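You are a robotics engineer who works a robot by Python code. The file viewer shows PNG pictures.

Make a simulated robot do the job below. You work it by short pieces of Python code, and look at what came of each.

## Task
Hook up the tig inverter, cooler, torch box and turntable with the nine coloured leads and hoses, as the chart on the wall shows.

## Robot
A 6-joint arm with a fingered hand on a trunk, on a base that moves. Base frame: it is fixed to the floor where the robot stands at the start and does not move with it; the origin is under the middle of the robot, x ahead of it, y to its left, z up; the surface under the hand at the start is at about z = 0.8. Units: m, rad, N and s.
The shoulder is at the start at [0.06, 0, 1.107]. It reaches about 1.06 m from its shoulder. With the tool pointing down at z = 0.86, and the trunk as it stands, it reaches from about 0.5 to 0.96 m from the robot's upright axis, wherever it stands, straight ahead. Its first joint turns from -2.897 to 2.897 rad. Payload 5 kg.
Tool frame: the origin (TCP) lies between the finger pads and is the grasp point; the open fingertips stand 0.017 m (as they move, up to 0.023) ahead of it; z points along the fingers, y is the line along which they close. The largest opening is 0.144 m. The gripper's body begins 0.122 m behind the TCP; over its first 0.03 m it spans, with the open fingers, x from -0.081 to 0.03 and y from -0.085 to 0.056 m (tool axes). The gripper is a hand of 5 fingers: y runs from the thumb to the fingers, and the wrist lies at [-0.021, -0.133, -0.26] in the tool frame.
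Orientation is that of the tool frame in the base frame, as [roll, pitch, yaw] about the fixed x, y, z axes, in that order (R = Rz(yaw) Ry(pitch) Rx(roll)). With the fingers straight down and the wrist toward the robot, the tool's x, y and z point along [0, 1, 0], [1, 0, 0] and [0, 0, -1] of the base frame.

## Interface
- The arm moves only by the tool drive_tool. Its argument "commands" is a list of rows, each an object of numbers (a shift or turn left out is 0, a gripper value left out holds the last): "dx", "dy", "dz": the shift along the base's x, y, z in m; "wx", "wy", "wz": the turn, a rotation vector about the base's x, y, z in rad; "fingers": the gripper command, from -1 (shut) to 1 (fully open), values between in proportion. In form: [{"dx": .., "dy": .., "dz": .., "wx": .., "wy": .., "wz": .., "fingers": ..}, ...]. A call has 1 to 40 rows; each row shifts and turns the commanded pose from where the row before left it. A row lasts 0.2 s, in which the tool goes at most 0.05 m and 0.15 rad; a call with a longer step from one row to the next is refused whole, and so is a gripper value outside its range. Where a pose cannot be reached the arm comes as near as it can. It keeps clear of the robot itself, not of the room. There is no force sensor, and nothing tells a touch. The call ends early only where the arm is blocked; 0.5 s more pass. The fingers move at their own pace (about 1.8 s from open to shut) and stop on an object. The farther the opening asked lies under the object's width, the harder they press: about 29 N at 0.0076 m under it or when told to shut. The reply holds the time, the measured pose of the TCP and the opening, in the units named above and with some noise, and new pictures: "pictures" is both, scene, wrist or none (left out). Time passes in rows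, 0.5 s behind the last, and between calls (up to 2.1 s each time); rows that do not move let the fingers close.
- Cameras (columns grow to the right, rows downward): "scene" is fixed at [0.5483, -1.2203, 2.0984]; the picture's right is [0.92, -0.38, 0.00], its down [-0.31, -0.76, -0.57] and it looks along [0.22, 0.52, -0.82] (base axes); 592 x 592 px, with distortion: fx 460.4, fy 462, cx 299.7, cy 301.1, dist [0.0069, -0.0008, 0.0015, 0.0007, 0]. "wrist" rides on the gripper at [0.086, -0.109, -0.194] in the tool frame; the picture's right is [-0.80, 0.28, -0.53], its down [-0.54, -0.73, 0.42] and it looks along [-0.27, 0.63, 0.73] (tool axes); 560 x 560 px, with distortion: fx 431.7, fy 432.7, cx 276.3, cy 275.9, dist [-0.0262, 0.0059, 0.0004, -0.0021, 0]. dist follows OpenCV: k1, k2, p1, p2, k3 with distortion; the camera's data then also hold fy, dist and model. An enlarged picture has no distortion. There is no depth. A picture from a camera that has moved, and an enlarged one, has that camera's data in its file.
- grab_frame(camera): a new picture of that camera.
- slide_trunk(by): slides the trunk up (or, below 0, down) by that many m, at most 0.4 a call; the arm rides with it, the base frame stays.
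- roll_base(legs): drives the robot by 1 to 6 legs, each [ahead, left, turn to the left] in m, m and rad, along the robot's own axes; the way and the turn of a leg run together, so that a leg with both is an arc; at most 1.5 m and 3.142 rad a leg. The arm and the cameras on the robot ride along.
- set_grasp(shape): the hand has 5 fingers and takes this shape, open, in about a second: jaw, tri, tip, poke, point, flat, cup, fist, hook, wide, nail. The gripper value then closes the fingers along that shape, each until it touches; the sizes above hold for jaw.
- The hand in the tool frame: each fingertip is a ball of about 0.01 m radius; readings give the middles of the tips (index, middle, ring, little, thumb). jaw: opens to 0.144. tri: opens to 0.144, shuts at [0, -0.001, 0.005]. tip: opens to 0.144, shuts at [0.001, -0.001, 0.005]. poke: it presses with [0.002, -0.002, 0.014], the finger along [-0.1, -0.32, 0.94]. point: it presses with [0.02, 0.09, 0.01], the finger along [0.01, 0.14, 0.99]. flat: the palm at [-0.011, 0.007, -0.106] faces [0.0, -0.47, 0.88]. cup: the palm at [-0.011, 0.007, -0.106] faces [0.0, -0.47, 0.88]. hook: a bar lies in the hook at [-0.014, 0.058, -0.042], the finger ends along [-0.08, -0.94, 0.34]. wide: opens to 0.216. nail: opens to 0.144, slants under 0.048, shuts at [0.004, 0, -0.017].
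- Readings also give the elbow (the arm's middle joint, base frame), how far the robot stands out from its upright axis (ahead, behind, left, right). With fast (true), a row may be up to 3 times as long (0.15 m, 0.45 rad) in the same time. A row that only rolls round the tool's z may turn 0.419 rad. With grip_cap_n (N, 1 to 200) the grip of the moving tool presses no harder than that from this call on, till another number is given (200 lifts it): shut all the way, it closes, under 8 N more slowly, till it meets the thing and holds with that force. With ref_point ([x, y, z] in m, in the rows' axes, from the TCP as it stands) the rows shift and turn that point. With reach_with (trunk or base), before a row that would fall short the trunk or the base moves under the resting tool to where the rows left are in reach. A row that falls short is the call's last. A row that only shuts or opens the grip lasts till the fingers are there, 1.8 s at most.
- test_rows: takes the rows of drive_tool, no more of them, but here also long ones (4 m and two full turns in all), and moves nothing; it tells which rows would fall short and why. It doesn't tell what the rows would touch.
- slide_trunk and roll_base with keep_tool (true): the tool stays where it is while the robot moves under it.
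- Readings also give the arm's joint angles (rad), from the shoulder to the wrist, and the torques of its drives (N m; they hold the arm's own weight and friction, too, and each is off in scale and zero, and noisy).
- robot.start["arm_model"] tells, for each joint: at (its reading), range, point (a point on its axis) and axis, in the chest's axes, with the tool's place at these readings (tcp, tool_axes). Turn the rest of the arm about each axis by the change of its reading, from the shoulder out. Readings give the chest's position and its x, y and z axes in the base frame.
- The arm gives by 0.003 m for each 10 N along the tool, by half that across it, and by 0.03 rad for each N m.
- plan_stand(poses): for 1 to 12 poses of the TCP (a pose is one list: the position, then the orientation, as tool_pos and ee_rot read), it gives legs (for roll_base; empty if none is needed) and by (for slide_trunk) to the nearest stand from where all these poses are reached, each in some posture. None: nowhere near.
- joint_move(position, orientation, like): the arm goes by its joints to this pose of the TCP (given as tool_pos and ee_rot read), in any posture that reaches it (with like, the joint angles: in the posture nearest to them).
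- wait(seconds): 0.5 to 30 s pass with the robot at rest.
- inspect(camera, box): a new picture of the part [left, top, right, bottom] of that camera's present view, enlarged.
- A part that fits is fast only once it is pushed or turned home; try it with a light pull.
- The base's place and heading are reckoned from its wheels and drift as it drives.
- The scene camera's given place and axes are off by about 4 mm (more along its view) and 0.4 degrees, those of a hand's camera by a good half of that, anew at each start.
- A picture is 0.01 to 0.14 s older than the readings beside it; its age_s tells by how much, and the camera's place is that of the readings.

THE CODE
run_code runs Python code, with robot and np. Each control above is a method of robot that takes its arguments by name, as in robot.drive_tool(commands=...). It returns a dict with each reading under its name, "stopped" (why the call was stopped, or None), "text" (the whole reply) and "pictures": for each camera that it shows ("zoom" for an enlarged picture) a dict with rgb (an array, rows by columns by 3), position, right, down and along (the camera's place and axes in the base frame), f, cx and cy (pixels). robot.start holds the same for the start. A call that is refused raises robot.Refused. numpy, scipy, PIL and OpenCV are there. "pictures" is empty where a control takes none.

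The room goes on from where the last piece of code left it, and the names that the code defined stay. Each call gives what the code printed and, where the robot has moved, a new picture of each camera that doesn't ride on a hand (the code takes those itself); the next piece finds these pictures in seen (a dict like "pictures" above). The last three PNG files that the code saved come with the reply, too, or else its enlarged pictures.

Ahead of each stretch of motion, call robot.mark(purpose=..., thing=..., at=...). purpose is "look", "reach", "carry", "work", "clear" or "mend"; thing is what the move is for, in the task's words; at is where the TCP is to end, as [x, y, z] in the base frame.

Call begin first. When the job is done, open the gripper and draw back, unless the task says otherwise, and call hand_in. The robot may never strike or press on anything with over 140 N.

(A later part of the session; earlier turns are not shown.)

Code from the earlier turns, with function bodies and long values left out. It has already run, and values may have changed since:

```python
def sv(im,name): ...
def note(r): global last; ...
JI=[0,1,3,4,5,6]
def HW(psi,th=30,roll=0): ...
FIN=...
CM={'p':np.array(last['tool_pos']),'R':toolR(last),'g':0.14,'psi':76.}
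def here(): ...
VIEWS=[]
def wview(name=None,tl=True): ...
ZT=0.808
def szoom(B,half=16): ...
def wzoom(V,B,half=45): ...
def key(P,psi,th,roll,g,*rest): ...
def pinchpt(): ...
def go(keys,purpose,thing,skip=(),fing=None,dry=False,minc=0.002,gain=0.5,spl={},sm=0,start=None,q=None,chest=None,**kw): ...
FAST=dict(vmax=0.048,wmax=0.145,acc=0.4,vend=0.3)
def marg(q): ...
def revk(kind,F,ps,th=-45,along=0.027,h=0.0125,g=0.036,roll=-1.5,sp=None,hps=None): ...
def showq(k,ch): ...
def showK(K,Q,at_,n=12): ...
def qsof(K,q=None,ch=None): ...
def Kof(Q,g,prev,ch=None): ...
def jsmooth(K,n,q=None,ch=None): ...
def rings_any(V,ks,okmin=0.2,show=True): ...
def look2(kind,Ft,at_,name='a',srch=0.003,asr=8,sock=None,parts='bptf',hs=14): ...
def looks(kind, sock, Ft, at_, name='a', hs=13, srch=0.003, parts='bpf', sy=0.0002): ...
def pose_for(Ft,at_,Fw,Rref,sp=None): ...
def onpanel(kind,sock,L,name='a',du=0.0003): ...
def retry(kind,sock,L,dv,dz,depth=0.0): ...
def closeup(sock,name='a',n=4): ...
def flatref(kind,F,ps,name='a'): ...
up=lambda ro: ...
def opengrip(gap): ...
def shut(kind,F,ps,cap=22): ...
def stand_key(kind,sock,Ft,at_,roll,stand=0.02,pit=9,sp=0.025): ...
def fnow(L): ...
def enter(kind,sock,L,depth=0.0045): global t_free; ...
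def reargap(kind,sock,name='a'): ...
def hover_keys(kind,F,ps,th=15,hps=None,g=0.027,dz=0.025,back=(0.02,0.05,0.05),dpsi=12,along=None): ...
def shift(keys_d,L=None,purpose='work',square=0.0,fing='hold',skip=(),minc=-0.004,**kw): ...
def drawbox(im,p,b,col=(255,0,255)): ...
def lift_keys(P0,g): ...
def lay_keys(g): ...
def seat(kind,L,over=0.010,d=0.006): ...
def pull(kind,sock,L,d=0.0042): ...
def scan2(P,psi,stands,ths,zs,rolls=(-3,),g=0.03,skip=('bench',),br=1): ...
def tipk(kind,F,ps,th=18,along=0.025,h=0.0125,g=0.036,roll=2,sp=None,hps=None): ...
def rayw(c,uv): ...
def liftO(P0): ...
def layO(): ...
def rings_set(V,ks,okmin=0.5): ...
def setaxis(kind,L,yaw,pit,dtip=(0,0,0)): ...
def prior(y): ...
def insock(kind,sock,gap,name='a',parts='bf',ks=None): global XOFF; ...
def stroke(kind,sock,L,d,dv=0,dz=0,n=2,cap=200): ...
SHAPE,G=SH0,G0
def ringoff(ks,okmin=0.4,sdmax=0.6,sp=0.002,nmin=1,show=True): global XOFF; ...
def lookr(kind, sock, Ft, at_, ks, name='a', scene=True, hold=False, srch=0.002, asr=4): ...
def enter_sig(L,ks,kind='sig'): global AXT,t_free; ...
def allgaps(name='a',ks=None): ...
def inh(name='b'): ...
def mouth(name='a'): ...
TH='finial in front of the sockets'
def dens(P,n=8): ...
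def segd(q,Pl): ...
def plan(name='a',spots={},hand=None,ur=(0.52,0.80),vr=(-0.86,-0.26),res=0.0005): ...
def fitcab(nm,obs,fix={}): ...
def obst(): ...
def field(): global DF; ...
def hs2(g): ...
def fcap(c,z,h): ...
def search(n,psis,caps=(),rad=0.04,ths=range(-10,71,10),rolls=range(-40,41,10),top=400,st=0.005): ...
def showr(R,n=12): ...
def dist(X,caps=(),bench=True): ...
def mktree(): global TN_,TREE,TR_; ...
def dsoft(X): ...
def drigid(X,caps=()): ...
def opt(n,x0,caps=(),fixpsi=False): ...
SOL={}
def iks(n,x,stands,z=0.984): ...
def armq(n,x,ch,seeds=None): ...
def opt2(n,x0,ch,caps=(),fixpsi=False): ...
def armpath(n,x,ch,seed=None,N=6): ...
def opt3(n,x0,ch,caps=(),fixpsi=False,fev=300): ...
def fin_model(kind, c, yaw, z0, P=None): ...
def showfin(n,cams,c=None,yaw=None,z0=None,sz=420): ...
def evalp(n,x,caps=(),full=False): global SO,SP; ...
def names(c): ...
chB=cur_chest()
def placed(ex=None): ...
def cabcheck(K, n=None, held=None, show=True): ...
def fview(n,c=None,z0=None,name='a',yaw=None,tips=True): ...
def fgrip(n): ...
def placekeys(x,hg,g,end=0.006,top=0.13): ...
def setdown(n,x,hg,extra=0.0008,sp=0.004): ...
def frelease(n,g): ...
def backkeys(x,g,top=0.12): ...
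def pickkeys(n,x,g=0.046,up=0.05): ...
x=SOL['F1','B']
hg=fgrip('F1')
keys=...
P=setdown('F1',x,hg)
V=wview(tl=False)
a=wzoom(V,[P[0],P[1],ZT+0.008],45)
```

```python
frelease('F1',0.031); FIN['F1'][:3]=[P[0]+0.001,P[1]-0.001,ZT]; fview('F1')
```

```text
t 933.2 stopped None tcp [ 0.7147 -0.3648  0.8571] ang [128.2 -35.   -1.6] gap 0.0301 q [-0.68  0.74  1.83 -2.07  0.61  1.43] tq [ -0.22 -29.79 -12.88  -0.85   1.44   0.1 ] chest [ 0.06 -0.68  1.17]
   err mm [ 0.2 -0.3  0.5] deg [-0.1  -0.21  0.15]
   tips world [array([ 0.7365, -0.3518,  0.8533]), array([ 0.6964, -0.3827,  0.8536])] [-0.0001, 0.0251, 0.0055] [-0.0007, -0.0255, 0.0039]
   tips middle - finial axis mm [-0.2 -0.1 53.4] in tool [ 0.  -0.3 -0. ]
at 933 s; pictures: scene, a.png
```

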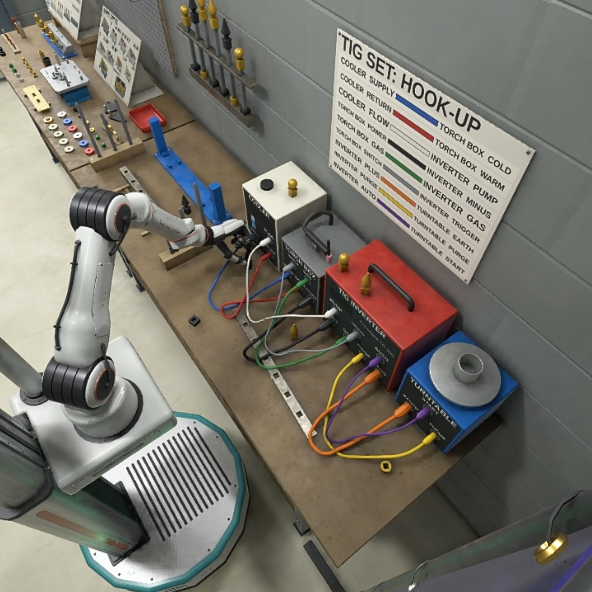

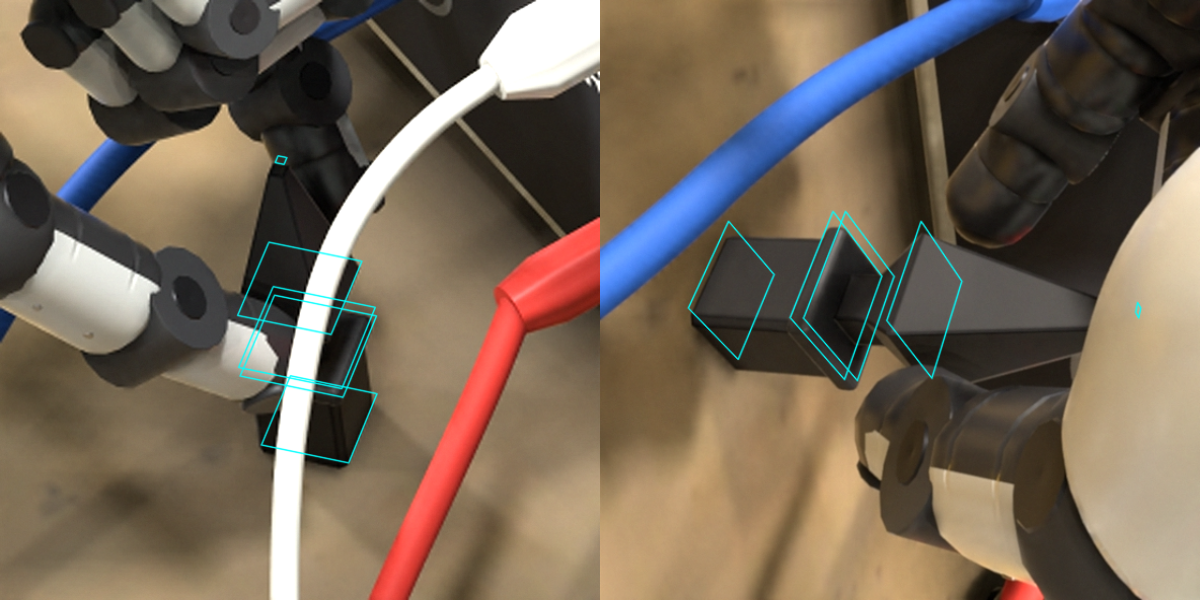

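```python
FIN['F1'][:2]=[0.7155,-0.3685]
x1=x; x=SOL['F5','B']; print(x)
bk=backkeys(x1,0.036); 
keys=bk+[key([0.735,-0.372,1.11],120,-27,-4,0.042),key([0.82,-0.39,1.185],110,-18,-6,0.047)]+pickkeys('F5',x,0.047,0.04)
K=go(keys,'reach',TH,skip=['F1','F5'],spl=FAST,dry=True); cabcheck(K,'F5')
for k in K: print((k[:3]+HW(*k[3:6])@G).round(3),k[3:].round(3))
```

```text
[  0.6123  -0.316  106.9613 -15.2435  -6.5433   0.047   -0.053    0.0842]
rows 16 ikerr 0.0000@5 dqmax 0.20 qmin [-0.69  0.36  1.08 -2.06  0.57  0.11] qmax [-0.43  0.75  1.85 -0.71  0.84  1.42] qend [-0.43  0.68  1.12 -0.72  0.76  0.17]
   near: P_c_supply 0.015(iDIP@0), cooler 0.016(mPIP@6), P_c_flow 0.026(lPIP@0)
   cables: soft 11.4 (iDIP+ blue@0), rigid -1.4 (ttip @0)
[ 0.716 -0.366  0.852] [128.048 -34.819  -1.501   0.031]
[ 0.716 -0.366  0.868] [128.048 -34.819  -1.501   0.033]
[ 0.715 -0.366  0.885] [128.048 -34.819  -1.501   0.035]
[ 0.715 -0.365  0.905] [128.048 -34.819  -1.501   0.036]
[ 0.715 -0.365  0.936] [128.047 -34.818  -1.502   0.036]
[ 0.716 -0.365  0.97 ] [127.579 -34.363  -1.647   0.036]
[ 0.721 -0.367  1.012] [125.713 -32.551  -2.226   0.038]
[ 0.728 -0.369  1.058] [123.038 -29.952  -3.056   0.04 ]
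[ 0.742 -0.373  1.102] [119.905 -26.982  -3.914   0.042]
[ 0.768 -0.379  1.139] [116.135 -23.525  -4.768   0.044]
[ 0.802 -0.386  1.168] [112.145 -19.93   -5.57    0.046]
[ 0.836 -0.392  1.176] [109.339 -17.399  -6.114   0.047]
[ 0.868 -0.395  1.164] [107.771 -15.978  -6.398   0.047]
[ 0.885 -0.398  1.151] [107.02  -15.297  -6.533   0.047]
[ 0.888 -0.399  1.134] [106.961 -15.243  -6.543   0.047]
[ 0.89  -0.4    1.125] [106.961 -15.243  -6.543   0.047]
[ 0.891 -0.401  1.118] [106.961 -15.243  -6.543   0.047]
at 933 s; pictures: none, as the robot has not moved
```

```python
go(keys,'reach',TH,skip=['F1','F5'],spl=FAST); FN='F5'; fview('F5')
```

```text
rows 16 ikerr 0.0000@5 dqmax 0.20 qmin [-0.69  0.36  1.08 -2.06  0.57  0.11] qmax [-0.43  0.75  1.85 -0.71  0.84  1.42] qend [-0.43  0.68  1.12 -0.72  0.76  0.17]
   near: P_c_supply 0.015(iDIP@0), cooler 0.016(mPIP@6), P_c_flow 0.026(lPIP@0)
t 936.8 stopped None tcp [ 0.8901 -0.4004  1.1207] ang [107.2 -15.1  -6.7] gap 0.0466 q [-0.42  0.68  1.13 -0.7   0.74  0.17] tq [ -0.53 -34.35 -17.82  -1.09  -2.14   0.09] chest [ 0.061 -0.68   1.17 ]
   err mm [-0.1  0.5 -1.4] deg [ 0.23 -0.13  0.26]
   tips middle - finial axis mm [ 1.2 -0.8 46.1] in tool [-1.1  0.9  0.4]
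at 937 s; pictures: scene, a.png
```

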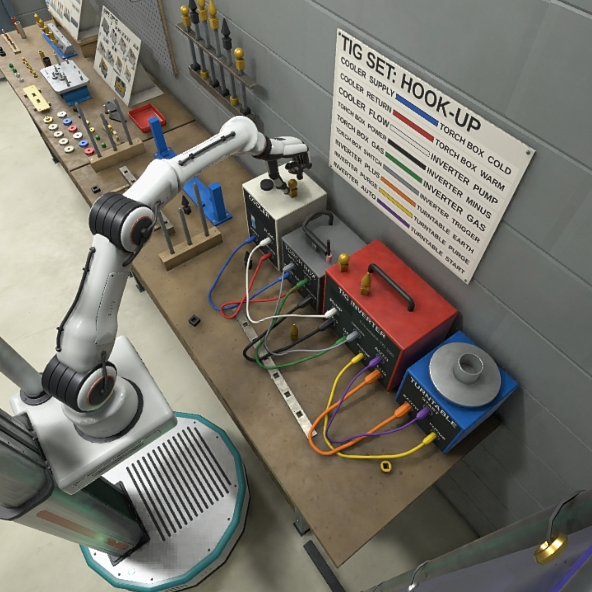

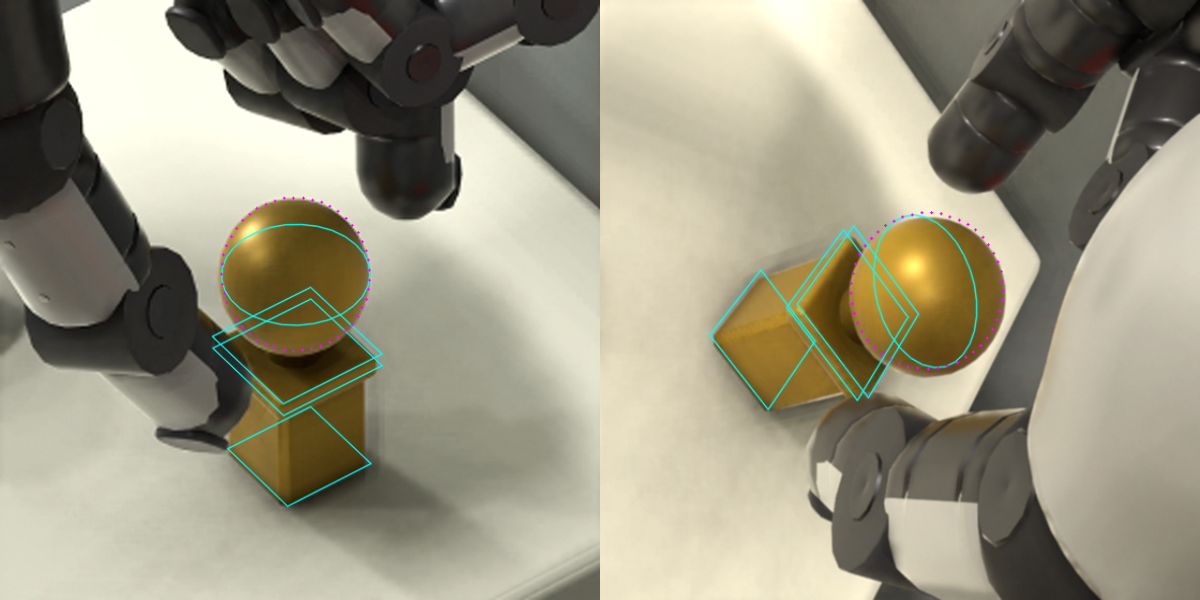

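```python
hg=fgrip('F5'); fview('F5')
g=CM['g']; P=pinchpt(); print(P,g,hg)
keys=[key(P+[-0.006,0.001,0.022],*x[2:5],g,0.02), key([0.82,-0.385,1.15],*x[2:5],g,0.04), key([0.745,-0.36,1.145],*x[2:5],g,0.045), key([0.64,-0.318,1.07],*x[2:5],g,0.045)]+placekeys(x,hg,g)
K=go(keys,'carry',TH,skip=['F5'],fing='hold',spl=dict(acc=0.3,vend=0.1),dry=True); cabcheck(K,'F5',hg)
for k in K: print((k[:3]+HW(*k[3:6])@G).round(3))
```

```text
t 938.5 stopped None tcp [ 0.89   -0.4003  1.1204] ang [107.2 -15.1  -6.7] gap 0.0286 q [-0.42  0.68  1.13 -0.7   0.74  0.17] tq [  0.08 -34.77 -18.69  -1.11  -2.19   0.11] chest [ 0.061 -0.68   1.17 ]
   tips [0.0017, 0.0207, 0.005] [-0.0001, -0.0248, 0.0047]
   hg cmd 0.0463 meas 0.0453 tips mid [ 0.0008 -0.002   0.0048]
   tips middle - finial axis mm [-0.1  0.2 45.4] in tool [ 0.2 -0.  -0.1]
[ 0.8907 -0.4007  1.1168] 0.0286 0.045838005142477045
rows 19 ikerr 0.0000@4 dqmax 0.15 qmin [-0.86  0.28  1.12 -1.84  0.66  0.15] qmax [-0.43  0.68  1.98 -0.71  0.79  1.82] qend [-0.84  0.64  1.96 -1.84  0.66  1.82]
   near: 
   cables: soft 16.7 (itip blue@19), rigid 26.9 (iMCP @11), fin 13.9 (1 blue@19)
[ 0.891 -0.401  1.117]
[ 0.887 -0.4    1.131]
[ 0.868 -0.396  1.142]
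[ 0.835 -0.388  1.147]
[ 0.796 -0.377  1.148]
[ 0.755 -0.363  1.143]
[ 0.718 -0.349  1.126]
[ 0.685 -0.336  1.102]
[ 0.654 -0.324  1.076]
[ 0.632 -0.315  1.044]
[ 0.617 -0.31   1.008]
[ 0.61  -0.307  0.979]
[ 0.608 -0.307  0.957]
[ 0.607 -0.308  0.936]
[ 0.609 -0.31   0.914]
[ 0.61  -0.312  0.896]
[ 0.61  -0.313  0.885]
[ 0.611 -0.314  0.873]
[ 0.611 -0.315  0.861]
[ 0.612 -0.315  0.852]
at 939 s; pictures: scene, a.png
```

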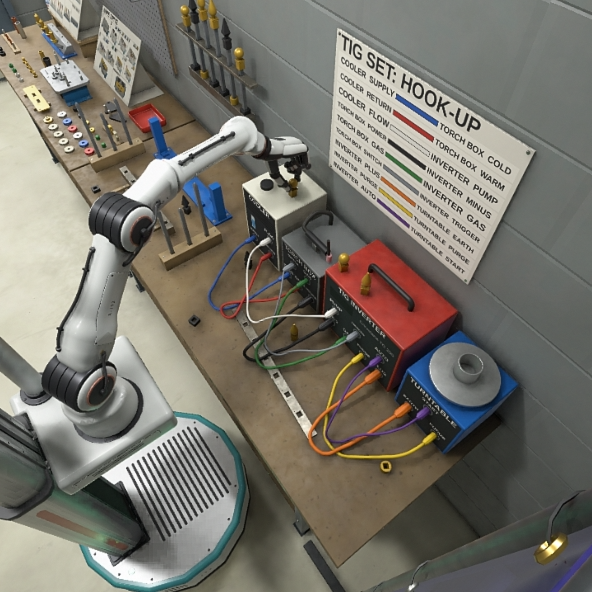

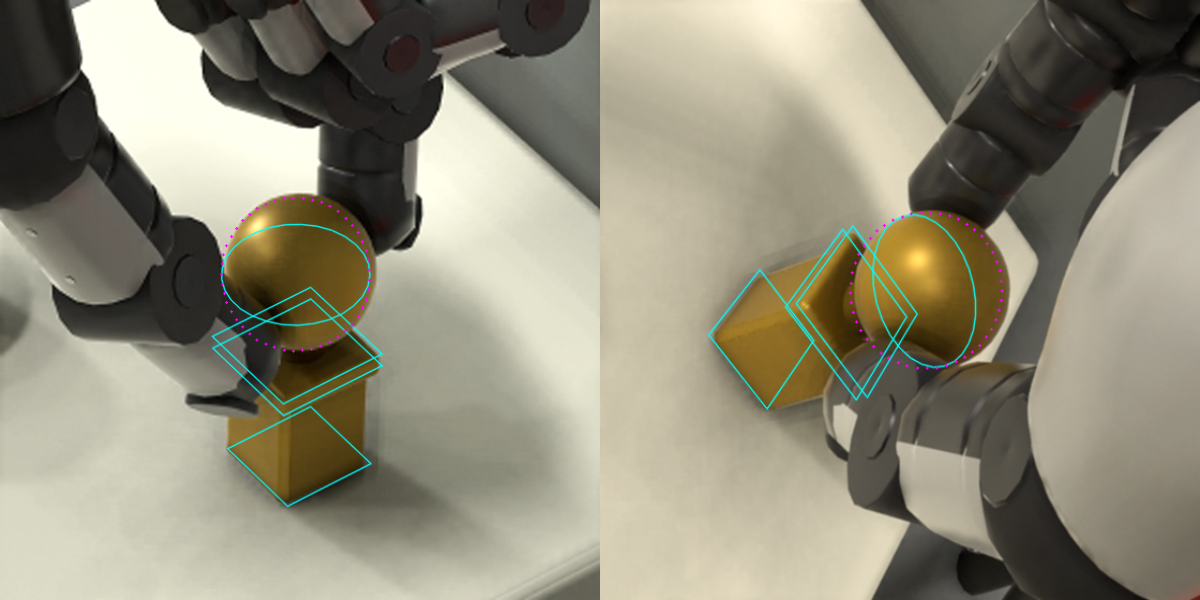

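```python
go(keys,'carry',TH,skip=['F5'],fing='hold',spl=dict(acc=0.3,vend=0.1)); t_free=np.array(last['joint torques'])[JI]
fview('F5',c=x[:2],z0=ZT+0.006)
```

```text
rows 19 ikerr 0.0000@4 dqmax 0.15 qmin [-0.86  0.28  1.12 -1.84  0.66  0.15] qmax [-0.43  0.68  1.98 -0.71  0.79  1.82] qend [-0.84  0.64  1.96 -1.84  0.66  1.82]
   near: 
t 943.0 stopped None tcp [ 0.6121 -0.316   0.8562] ang [106.7 -15.3  -6.5] gap 0.0274 q [-0.84  0.64  1.97 -1.84  0.66  1.81] tq [ -0.61 -26.75 -11.83  -1.06   1.39   0.15] chest [ 0.059 -0.679  1.169]
   err mm [ 0.8 -0.6 -0.1] deg [-0.05  0.03 -0.25]
   tips middle - finial axis mm [-1.9 -1.3 45.9] in tool [-0.8 -2.2 -0. ]
at 943 s; pictures: scene, a.png
```

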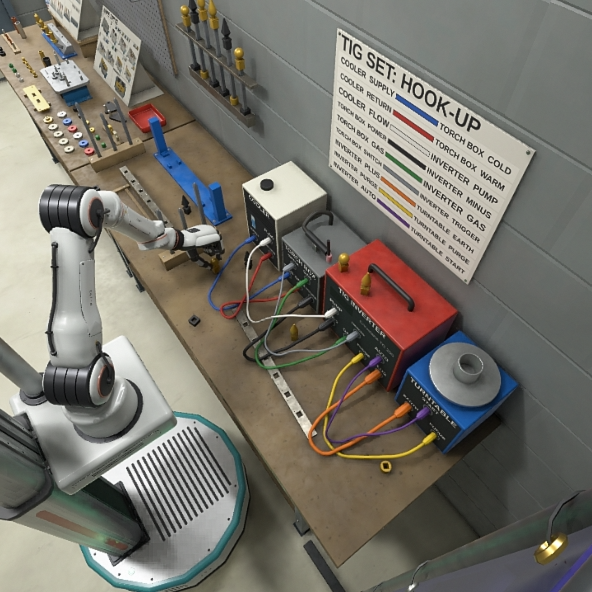

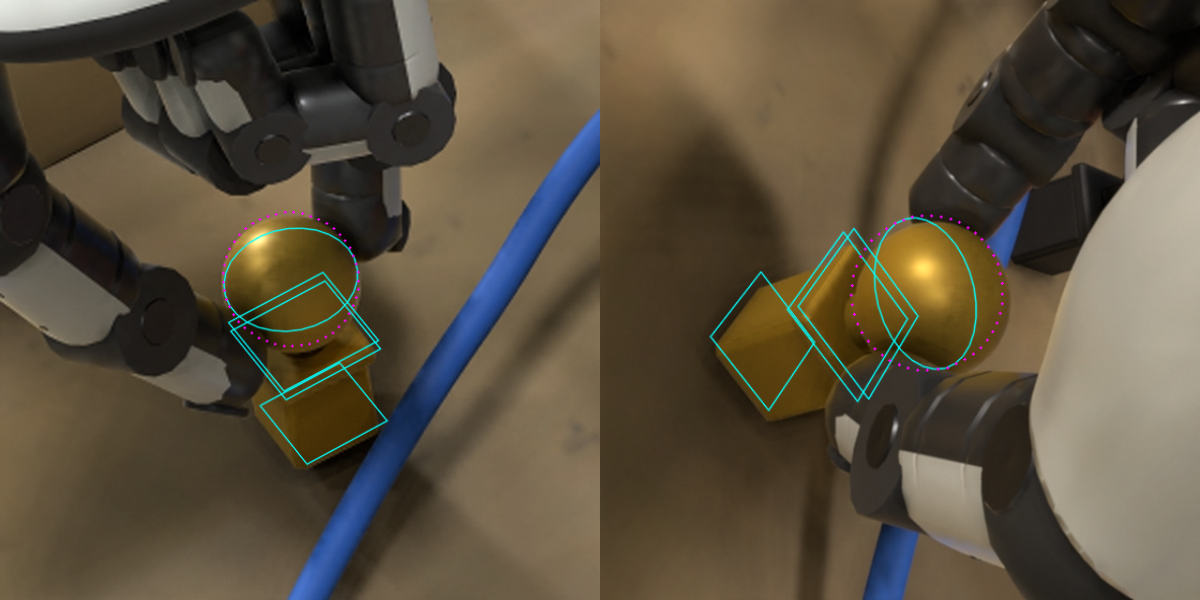

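```python
P=setdown('F5',x,hg,extra=0.0012); print(P); fview('F5',c=P[:2],z0=ZT)
```

```text
rows 2 ikerr 0.0000@1 dqmax 0.01 qmin [-0.84  0.64  1.96 -1.86  0.66  1.81] qmax [-0.84  0.66  1.96 -1.84  0.66  1.83] qend [-0.84  0.66  1.96 -1.86  0.66  1.83]
   near: 
t 943.6 stopped None tcp [ 0.6109 -0.3163  0.849 ] ang [106.8 -15.3  -6.4] gap 0.0274 q [-0.84  0.65  1.96 -1.86  0.66  1.84] tq [ -0.07 -26.7  -11.19  -0.8    1.19   0.03] chest [ 0.059 -0.679  1.169]
   err mm [-1.1 -0.2 -0.1] deg [-0.04  0.07 -0.08]
   height mm -1.3 force (array([1.2, 0.6, 0.2]), array([1.1, 0.5, 1.3]))
[ 0.6115 -0.3164  0.8444]
   tips middle - finial axis mm [-1.8 -1.  44.4] in tool [-0.5 -2.  -0.1]
at 944 s; pictures: scene, a.png
```

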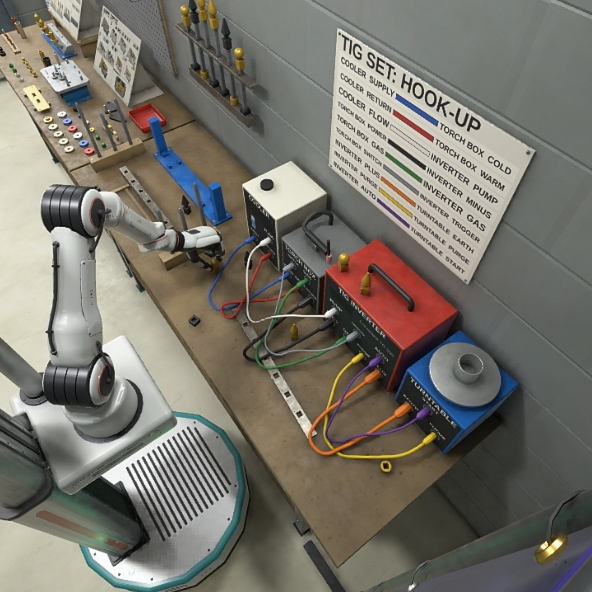

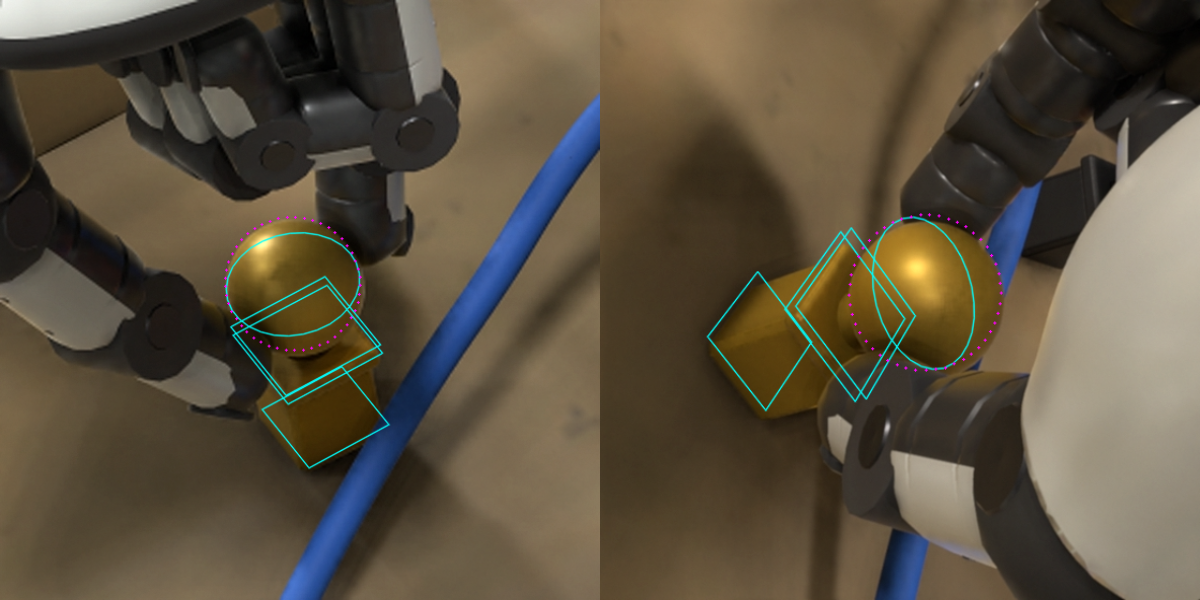

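```python
frelease('F5',0.039); FIN['F5'][:3]=[P[0]-0.001,P[1]-0.001,ZT]; fview('F5')
```

```text
t 944.6 stopped None tcp [ 0.6111 -0.3163  0.8502] ang [106.7 -15.2  -6.5] gap 0.0403 q [-0.84  0.65  1.97 -1.86  0.66  1.84] tq [  0.3  -26.43 -11.54  -0.99   1.2    0.09] chest [ 0.059 -0.679  1.169]
   err mm [0.2 0.  0.3] deg [ 0.09  0.04 -0.13]
   tips world [array([ 0.6392, -0.3095,  0.8483]), array([ 0.5826, -0.3272,  0.8431])] [-0.0002, 0.0284, 0.0054] [-0.0012, -0.0311, 0.0041]
   tips middle - finial axis mm [ 0.2 -1.3 45.7] in tool [-1.2 -0.2  0.3]
at 945 s; pictures: scene, a.png
```

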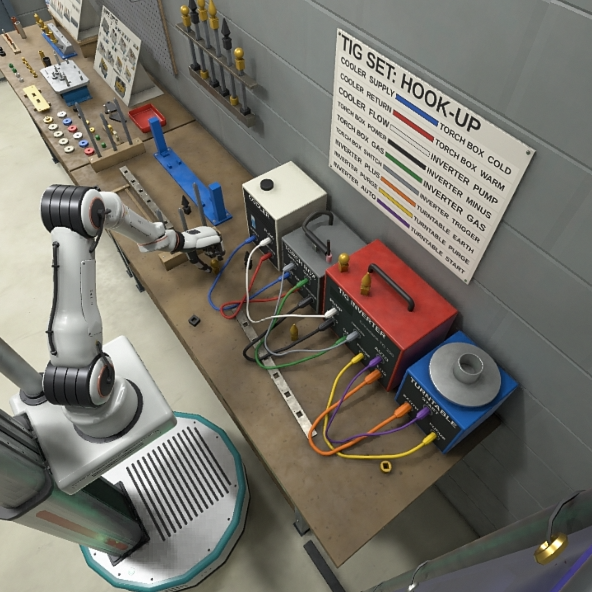

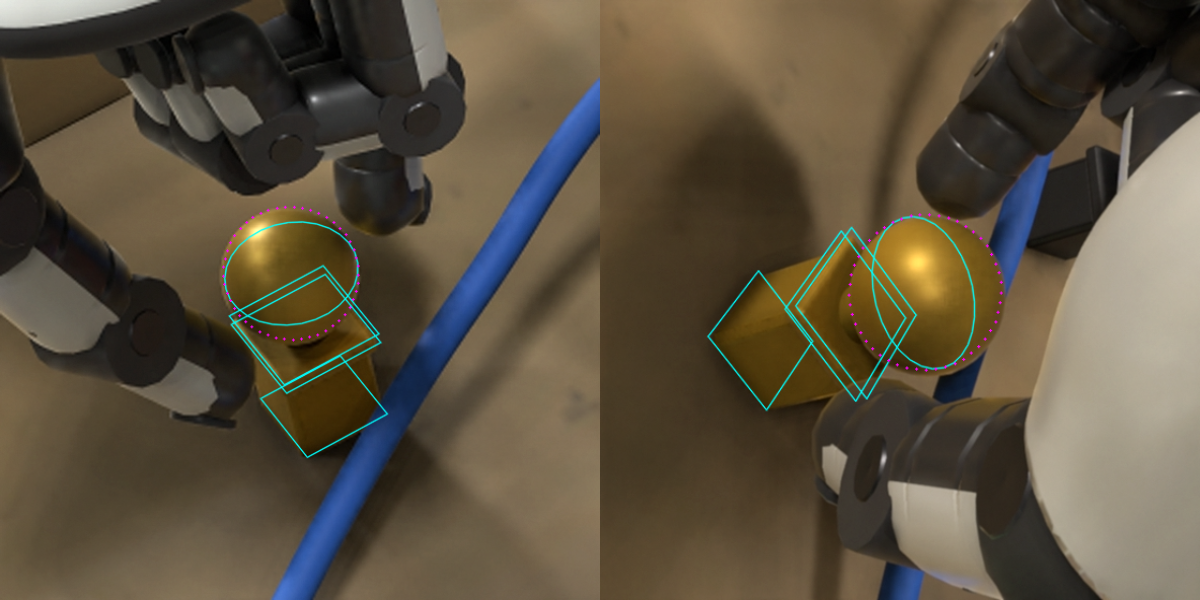

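```python
def capsn(n): return [fcap(f,f[2],f[3]) for k,f in FIN.items() if k not in (n,'F6') and f[2]<0.9]
OTH=('F3',)
for k in ['B','B2','B3']:
    SOL['F2',k+'r']=opt3('F2',SOL['F2',k],chB,capsn('F2'),False,250)
plan(spots={k:v[:2] for k,v in FIN.items() if v[2]<0.9 and k!='F6'})
```

```text
F2 cost 2.41 spot [ 0.7378 -0.4615] off 8 psi -2 th 15 ro 14 hg 50.3 dir [ 0.1  -0.05  0.99] | soft 1.8 (iDIP-blue@0) rigid 8.6 (cam@0) fin end 18.6 path 17.8 own 31.4 pick 15.3
      dW 0.666 (array([-0.03,  0.53,  1.25, -0.86,  1.43,  1.47]), array([-0.5 ,  0.82,  1.52, -0.88,  1.08,  2.31]), 'q5min', np.float64(1.08))
F2 cost 1.53 spot [ 0.7149 -0.4701] off 18 psi 134 th -3 ro -12 hg 48.6 dir [-0.   -0.01  1.  ] | soft 4.6 (ttip+-blue@0) rigid 9.2 (lDIP@1) fin end 11.9 path 10.9 own 30.6 pick 29.1
      dW 0.635 (array([ 0.31,  0.5 ,  1.4 ,  0.63,  1.09, -1.85]), array([-0.16,  0.66,  2.  ,  2.03,  0.58, -2.84]), 'q5min', np.float64(0.47))
F2 cost 1.53 spot [ 0.7146 -0.4703] off 18 psi 135 th -4 ro -12 hg 48.7 dir [-0.01 -0.02  1.  ] | soft 4.3 (ttip+-blue@0) rigid 9.4 (lDIP@1) fin end 12.0 path 11.1 own 30.7 pick 28.8
      dW 0.636 (array([ 0.31,  0.5 ,  1.4 ,  0.63,  1.1 , -1.86]), array([-0.16,  0.66,  2.  ,  2.02,  0.58, -2.84]), 'q5min', np.float64(0.47))
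at 945 s; pictures: a.png
```

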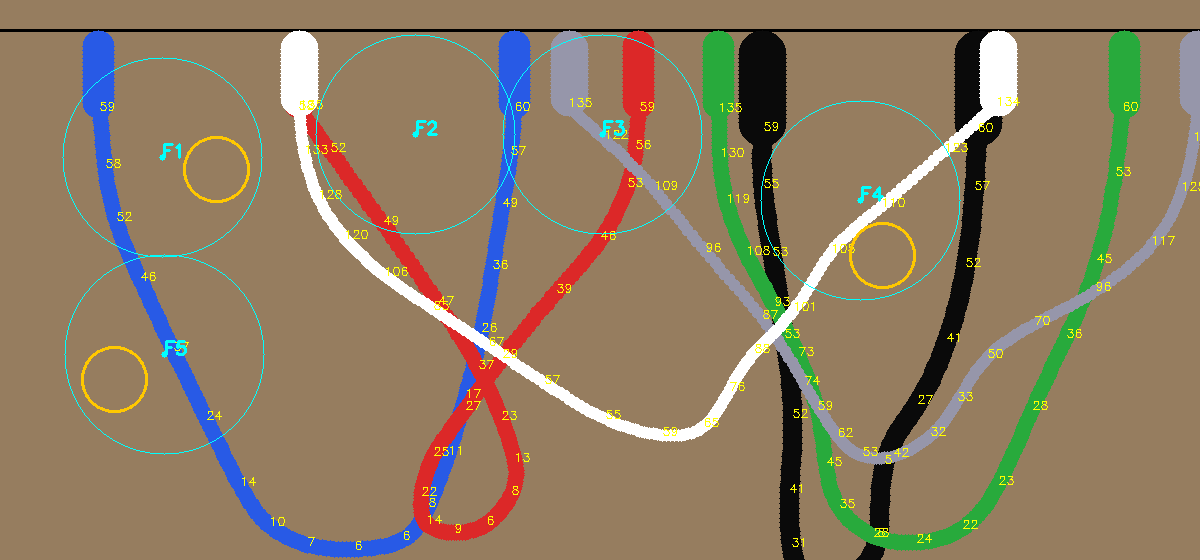

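```python
x1=x; x=SOL['F2','Br']; print(x)
bk=backkeys(x1,0.042,top=0.11)
keys=bk+[key([0.645,-0.43,1.085],80,-8,-1,0.044),key([0.735,-0.61,1.18],32,6,8,0.047)]+pickkeys('F2',x,0.047,0.045)
K=go(keys,'reach',TH,skip=['F2','F5'],spl=FAST,dry=True); cabcheck(K,'F5')
for k,q in zip(K,go.Q): print((k[:3]+HW(*k[3:6])@G).round(3),k[3:].round(3),q.round(2))
```

```text
[ 0.7378 -0.4615 -1.7626 14.5907 14.0363  0.0503  0.0999 -0.0471]
rows 25 ikerr 0.0000@7 dqmax 0.15 qmin [-0.85  0.19  1.24 -1.86  0.66  0.96] qmax [-0.01  0.66  1.98 -0.85  1.47  1.83] qend [-0.03  0.53  1.27 -0.85  1.39  1.49]
   near: F3 0.013(iPIP@25), tcap 0.026(ttip@25)
   cables: soft 13.6 (itip blue@0), rigid 6.0 (ttip @25)
[ 0.612 -0.316  0.845] [106.796 -15.235  -6.517   0.039] [-0.84  0.66  1.96 -1.86  0.66  1.83]
[ 0.611 -0.315  0.861] [106.796 -15.235  -6.517   0.04 ] [-0.84  0.62  1.97 -1.81  0.66  1.78]
[ 0.61  -0.314  0.878] [106.796 -15.235  -6.517   0.041] [-0.84  0.58  1.97 -1.76  0.66  1.72]
[ 0.609 -0.312  0.897] [106.796 -15.235  -6.517   0.042] [-0.85  0.54  1.98 -1.7   0.67  1.65]
[ 0.607 -0.31   0.929] [106.757 -15.225  -6.509   0.042] [-0.85  0.48  1.98 -1.6   0.68  1.53]
[ 0.609 -0.317  0.962] [104.645 -14.655  -6.074   0.042] [-0.84  0.41  1.97 -1.47  0.7   1.39]
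[ 0.618 -0.346  0.996] [ 98.391 -12.966  -4.787   0.043] [-0.79  0.34  1.96 -1.32  0.76  1.25]
[ 0.628 -0.377  1.028] [ 91.64  -11.142  -3.398   0.043] [-0.73  0.28  1.94 -1.19  0.82  1.14]
[ 0.639 -0.409  1.059] [84.367 -9.145 -1.928  0.044] [-0.67  0.23  1.9  -1.1   0.9   1.05]
[ 0.652 -0.44   1.085] [76.776 -7.015 -0.434  0.044] [-0.6   0.2   1.85 -1.03  0.99  0.99]
[ 0.665 -0.47   1.106] [69.239 -4.856  1.014  0.045] [-0.53  0.19  1.8  -0.98  1.06  0.96]
[ 0.679 -0.498  1.121] [61.754 -2.678  2.421  0.045] [-0.47  0.2   1.75 -0.95  1.12  0.96]
[ 0.693 -0.526  1.136] [54.316 -0.509  3.816  0.046] [-0.41  0.21  1.7  -0.92  1.18  0.98]
[ 0.707 -0.554  1.15 ] [46.923  1.645  5.201  0.046] [-0.34  0.22  1.64 -0.9   1.24  0.99]
[ 0.722 -0.582  1.162] [39.558  3.748  6.572  0.046] [-0.29  0.24  1.59 -0.89  1.3   1.03]
[ 0.736 -0.608  1.169] [32.754  5.638  7.825  0.047] [-0.23  0.27  1.53 -0.88  1.34  1.07]
[ 0.748 -0.628  1.172] [27.349  7.103  8.813  0.047] [-0.19  0.29  1.49 -0.87  1.37  1.11]
[ 0.761 -0.649  1.174] [22.01   8.517  9.78   0.047] [-0.15  0.32  1.45 -0.87  1.39  1.15]
[ 0.774 -0.67   1.173] [16.677  9.897 10.739  0.047] [-0.12  0.36  1.4  -0.87  1.41  1.2 ]
[ 0.787 -0.691  1.17 ] [11.354 11.253 11.691  0.047] [-0.08  0.39  1.35 -0.86  1.43  1.26]
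[ 0.801 -0.711  1.168] [ 6.049 12.603 12.64   0.047] [-0.05  0.43  1.3  -0.87  1.45  1.32]
[ 0.814 -0.732  1.165] [ 0.926 13.907 13.556  0.047] [-0.02  0.48  1.25 -0.87  1.47  1.37]
[ 0.822 -0.739  1.154] [-1.674 14.568 14.02   0.047] [-0.01  0.5   1.24 -0.87  1.46  1.42]
[ 0.824 -0.736  1.137] [-1.763 14.591 14.036  0.047] [-0.02  0.52  1.26 -0.86  1.43  1.46]
[ 0.825 -0.733  1.128] [-1.763 14.591 14.036  0.047] [-0.02  0.53  1.27 -0.86  1.41  1.48]
[ 0.826 -0.731  1.12 ] [-1.763 14.591 14.036  0.047] [-0.03  0.53  1.27 -0.85  1.39  1.49]
at 945 s; pictures: none, as the robot has not moved
```

```python
go(keys,'reach',TH,skip=['F2','F5'],spl=FAST); FN='F2'; fview('F2')
```

```text
rows 25 ikerr 0.0000@7 dqmax 0.15 qmin [-0.85  0.19  1.24 -1.86  0.66  0.96] qmax [-0.01  0.66  1.98 -0.85  1.47  1.83] qend [-0.03  0.53  1.27 -0.85  1.39  1.49]
   near: F3 0.013(iPIP@25), tcap 0.026(ttip@25)
t 950.1 stopped None tcp [ 0.8238 -0.7329  1.1236] ang [-1.5 14.5 14. ] gap 0.0492 q [-0.03  0.53  1.28 -0.85  1.39  1.49] tq [ -0.09 -29.7  -16.22  -1.56  -1.08   0.03] chest [ 0.06  -0.681  1.17 ]
   err mm [-0.6 -0.5 -0.9] deg [-0.01  0.05  0.25]
   tips middle - finial axis mm [-0.9 -1.8 48.4] in tool [-0.7  1.8 -0.6]
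at 950 s; pictures: scene, a.png
```

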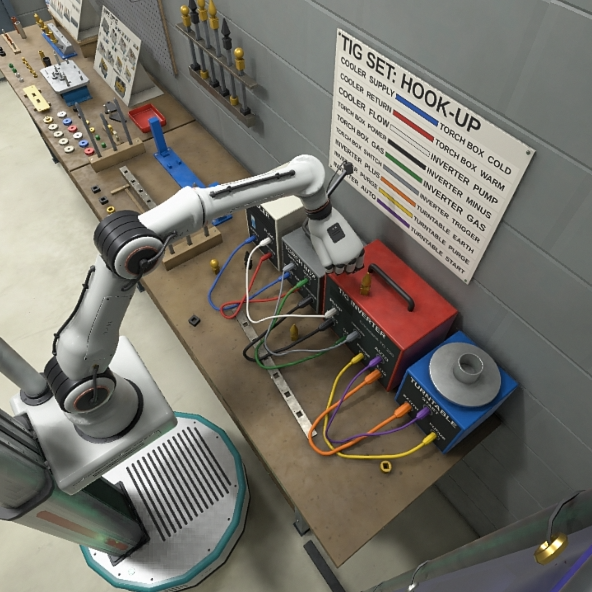

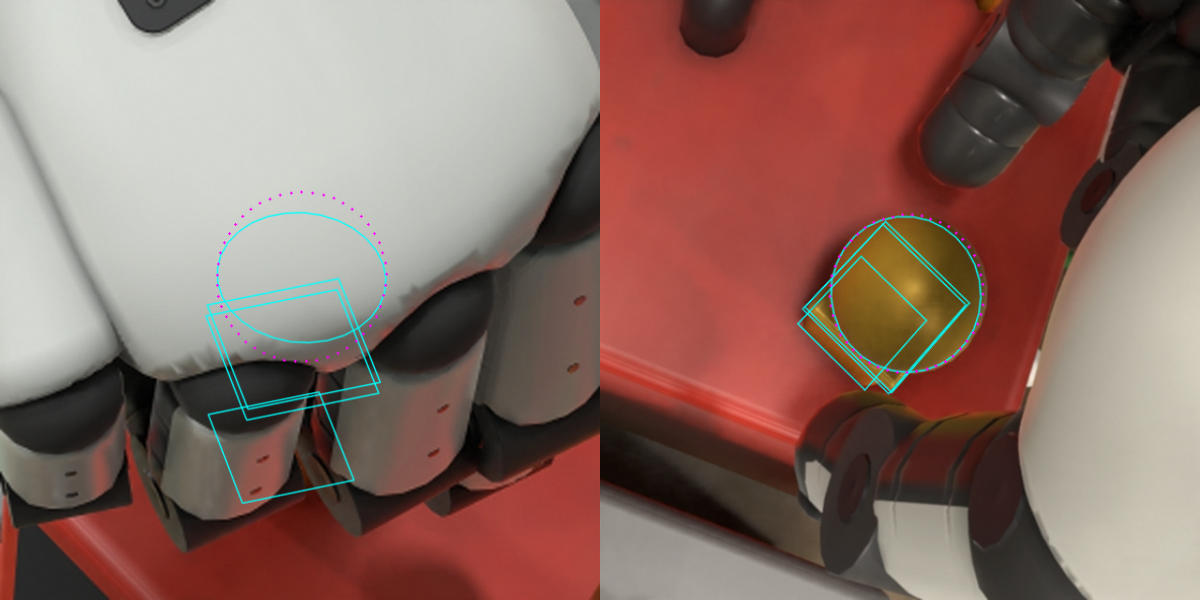

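```python
hg=fgrip('F2'); fview('F2')
g=CM['g']; P=pinchpt(); print(P,g,hg)
keys=[key(P+[-0.005,0.001,0.022],*x[2:5],g,0.02), key([0.775,-0.70,1.15],*x[2:5],g,0.04), key([0.735,-0.60,1.135],*x[2:5],g,0.045), key([0.738,-0.49,1.065],*x[2:5],g,0.04)]+placekeys(x,hg,g)
K=go(keys,'carry',TH,skip=['F2'],fing='hold',spl=dict(acc=0.3,vend=0.1),dry=True); cabcheck(K,'F2',hg)
for k in K: print((k[:3]+HW(*k[3:6])@G).round(3))
```

```text
t 951.6 stopped None tcp [ 0.8247 -0.7321  1.1244] ang [-1.5 14.5 14. ] gap 0.0247 q [-0.03  0.53  1.28 -0.85  1.39  1.49] tq [  0.24 -29.5  -16.47  -1.8   -0.94  -0.1 ] chest [ 0.06  -0.681  1.17 ]
   tips [0.0015, 0.022, 0.0054] [-0.0003, -0.024, 0.0041]
   hg cmd 0.0496 meas 0.0499 tips mid [ 0.0006 -0.001   0.0048]
   tips middle - finial axis mm [ 0.4 -0.2 49.5] in tool [0.4 0.2 0. ]
[ 0.8262 -0.7317  1.1201] 0.0247 0.04973623552123829
rows 19 ikerr 0.0000@4 dqmax 0.10 qmin [-0.5   0.32  1.27 -0.91  1.09  1.48] qmax [-0.03  0.81  1.55 -0.85  1.45  2.31] qend [-0.5   0.81  1.53 -0.88  1.09  2.31]
   near: P_t_cold 0.011(iDIP@19), P_t_switch 0.013(iPIP@15), cooler 0.013(cam@19), P_c_return 0.015(ttip@19), P_c_flow 0.015(tIP@15), F3 0.016(mPIP@0), tbox 0.028(itip@12)
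   cables: soft 4.6 (lDIP white@19), rigid 11.6 (iDIP @19), fin 19.0 (2 red@19)
[ 0.826 -0.732  1.12 ]
[ 0.823 -0.731  1.135]
[ 0.806 -0.721  1.145]
[ 0.779 -0.699  1.148]
[ 0.759 -0.661  1.144]
[ 0.745 -0.621  1.136]
[ 0.737 -0.583  1.122]
[ 0.736 -0.549  1.103]
[ 0.737 -0.516  1.081]
[ 0.74  -0.491  1.051]
[ 0.745 -0.477  1.015]
[ 0.748 -0.471  0.984]
[ 0.748 -0.468  0.962]
[ 0.747 -0.466  0.941]
[ 0.745 -0.465  0.919]
[ 0.743 -0.464  0.901]
[ 0.742 -0.463  0.889]
[ 0.741 -0.463  0.877]
[ 0.739 -0.462  0.865]
[ 0.738 -0.462  0.856]
at 952 s; pictures: scene, a.png
```

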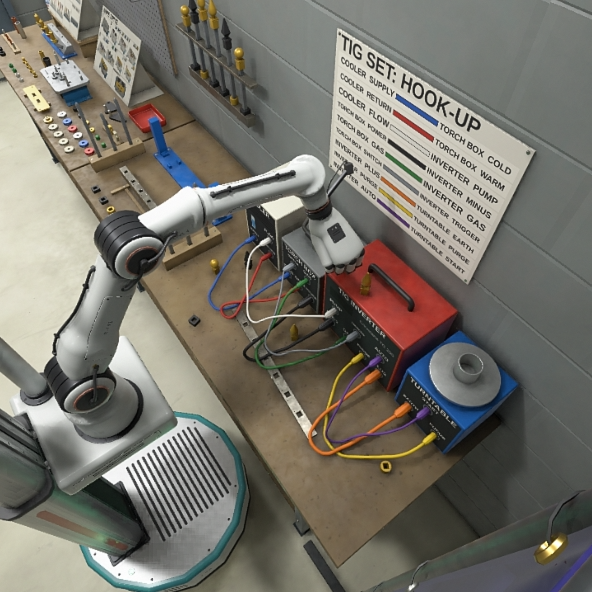

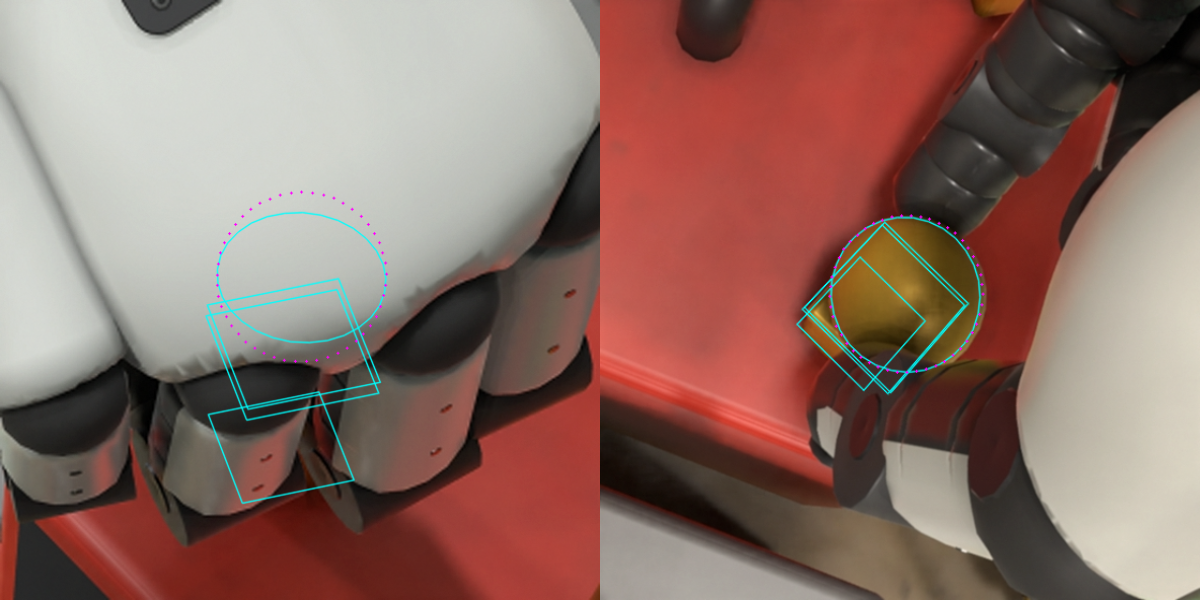

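```python
keys=keys[:4]+placekeys(x,hg,g,end=0.015)
go(keys,'carry',TH,skip=['F2'],fing='hold',spl=dict(acc=0.3,vend=0.1)); t_free=np.array(last['joint torques'])[JI]
fview('F2',c=pinchpt()[:2],z0=ZT+0.015)
V=wview(tl=False); sv(V['w']['rgb'],'b'); VIEWS.pop()
```

```text
rows 18 ikerr 0.0000@4 dqmax 0.10 qmin [-0.49  0.33  1.27 -0.91  1.1   1.48] qmax [-0.03  0.79  1.55 -0.85  1.45  2.29] qend [-0.49  0.79  1.52 -0.88  1.1   2.29]
   near: P_t_switch 0.013(iPIP@15), P_t_cold 0.015(iDIP@18), P_c_flow 0.015(tIP@15), F3 0.016(mPIP@0), P_c_return 0.016(ttip@18), cooler 0.022(cam@18), tbox 0.028(itip@11)
t 955.6 stopped None tcp [ 0.7368 -0.4613  0.8667] ang [-2.  14.5 13.9] gap 0.0246 q [-0.49  0.79  1.52 -0.88  1.11  2.29] tq [ -0.54 -31.57 -13.21  -1.45   0.17   0.04] chest [ 0.061 -0.68   1.17 ]
   err mm [-0.3  1.9 -1.8] deg [-0.17  0.13 -0.25]
   tips middle - finial axis mm [ 0.5  0.9 48.7] in tool [ 0.4 -0.9  0.3]
at 956 s; pictures: scene, a.png, b.png
```

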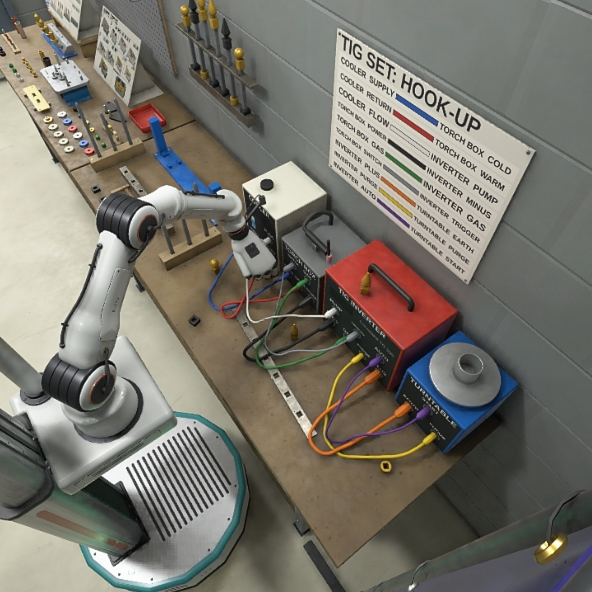

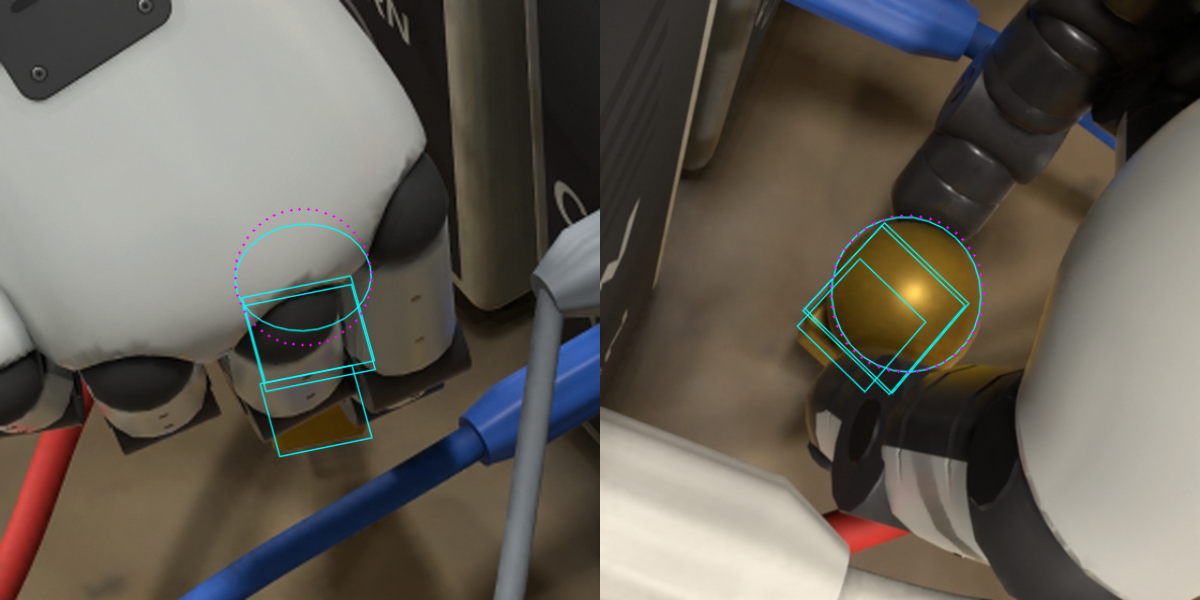

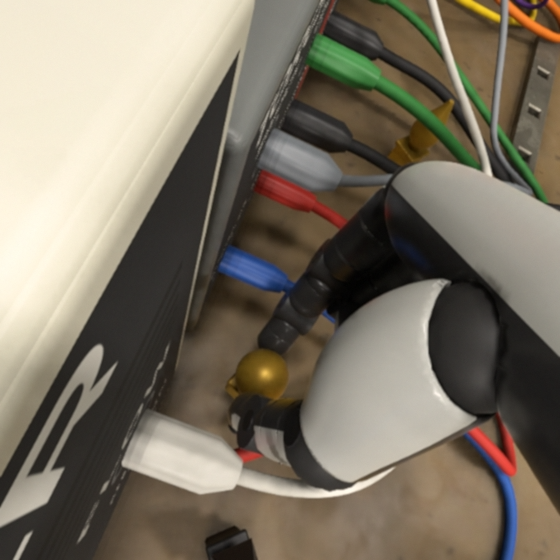

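```python
k=np.array(here()); Rw=HW(*k[3:6]); c=k[:3]+Rw@[0.086,-0.109,-0.194]; print('camera',c.round(3)); nn,S_=hs2(k[6]); print([(n,s.round(3)) for n,s in zip(nn,S_) if 'cam' in n])
a=szoom(c,40); sv(a['rgb'],'a')
```

```text
camera [ 0.773 -0.408  1.097]
[('cam', array([ 0.09 , -0.117, -0.204,  0.02 ]))]
at 956 s; pictures: a.png
```

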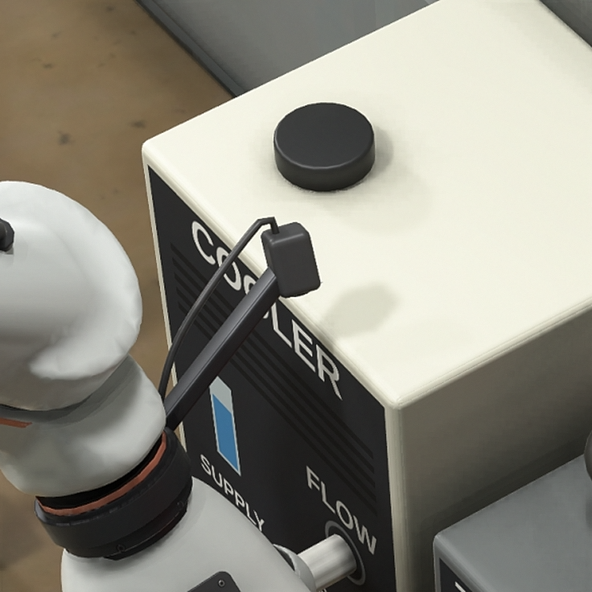

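```python
P=setdown('F2',x,hg,extra=0.0006,sp=0.005); print(P); fview('F2',c=P[:2],z0=ZT)
```

```text
rows 3 ikerr 0.0000@3 dqmax 0.01 qmin [-0.5   0.79  1.52 -0.88  1.08  2.29] qmax [-0.49  0.82  1.52 -0.88  1.1   2.32] qend [-0.5   0.82  1.52 -0.88  1.08  2.32]
   near: cooler 0.008(cam@3), P_t_cold 0.011(iDIP@3), P_c_return 0.014(ttip@2), P_t_switch 0.014(iPP@0), P_c_flow 0.018(tMCP@2)
t 956.5 stopped None tcp [ 0.7358 -0.4624  0.8548] ang [-2.  14.4 14. ] gap 0.024 q [-0.49  0.82  1.52 -0.88  1.09  2.31] tq [ -0.1  -31.05 -13.08  -1.31   0.13   0.02] chest [ 0.061 -0.68   1.17 ]
   err mm [-0.2 -0.6  0.9] deg [ 0.04  0.17 -0.1 ]
   height mm 1.2 force (array([-0.3,  0. ,  1. ]), array([0.6, 0.5, 0.9]))
[ 0.738  -0.4614  0.8508]
   tips middle - finial axis mm [-0.4  1.8 50.8] in tool [-0.6 -1.7  0.3]
at 957 s; pictures: scene, a.png
```

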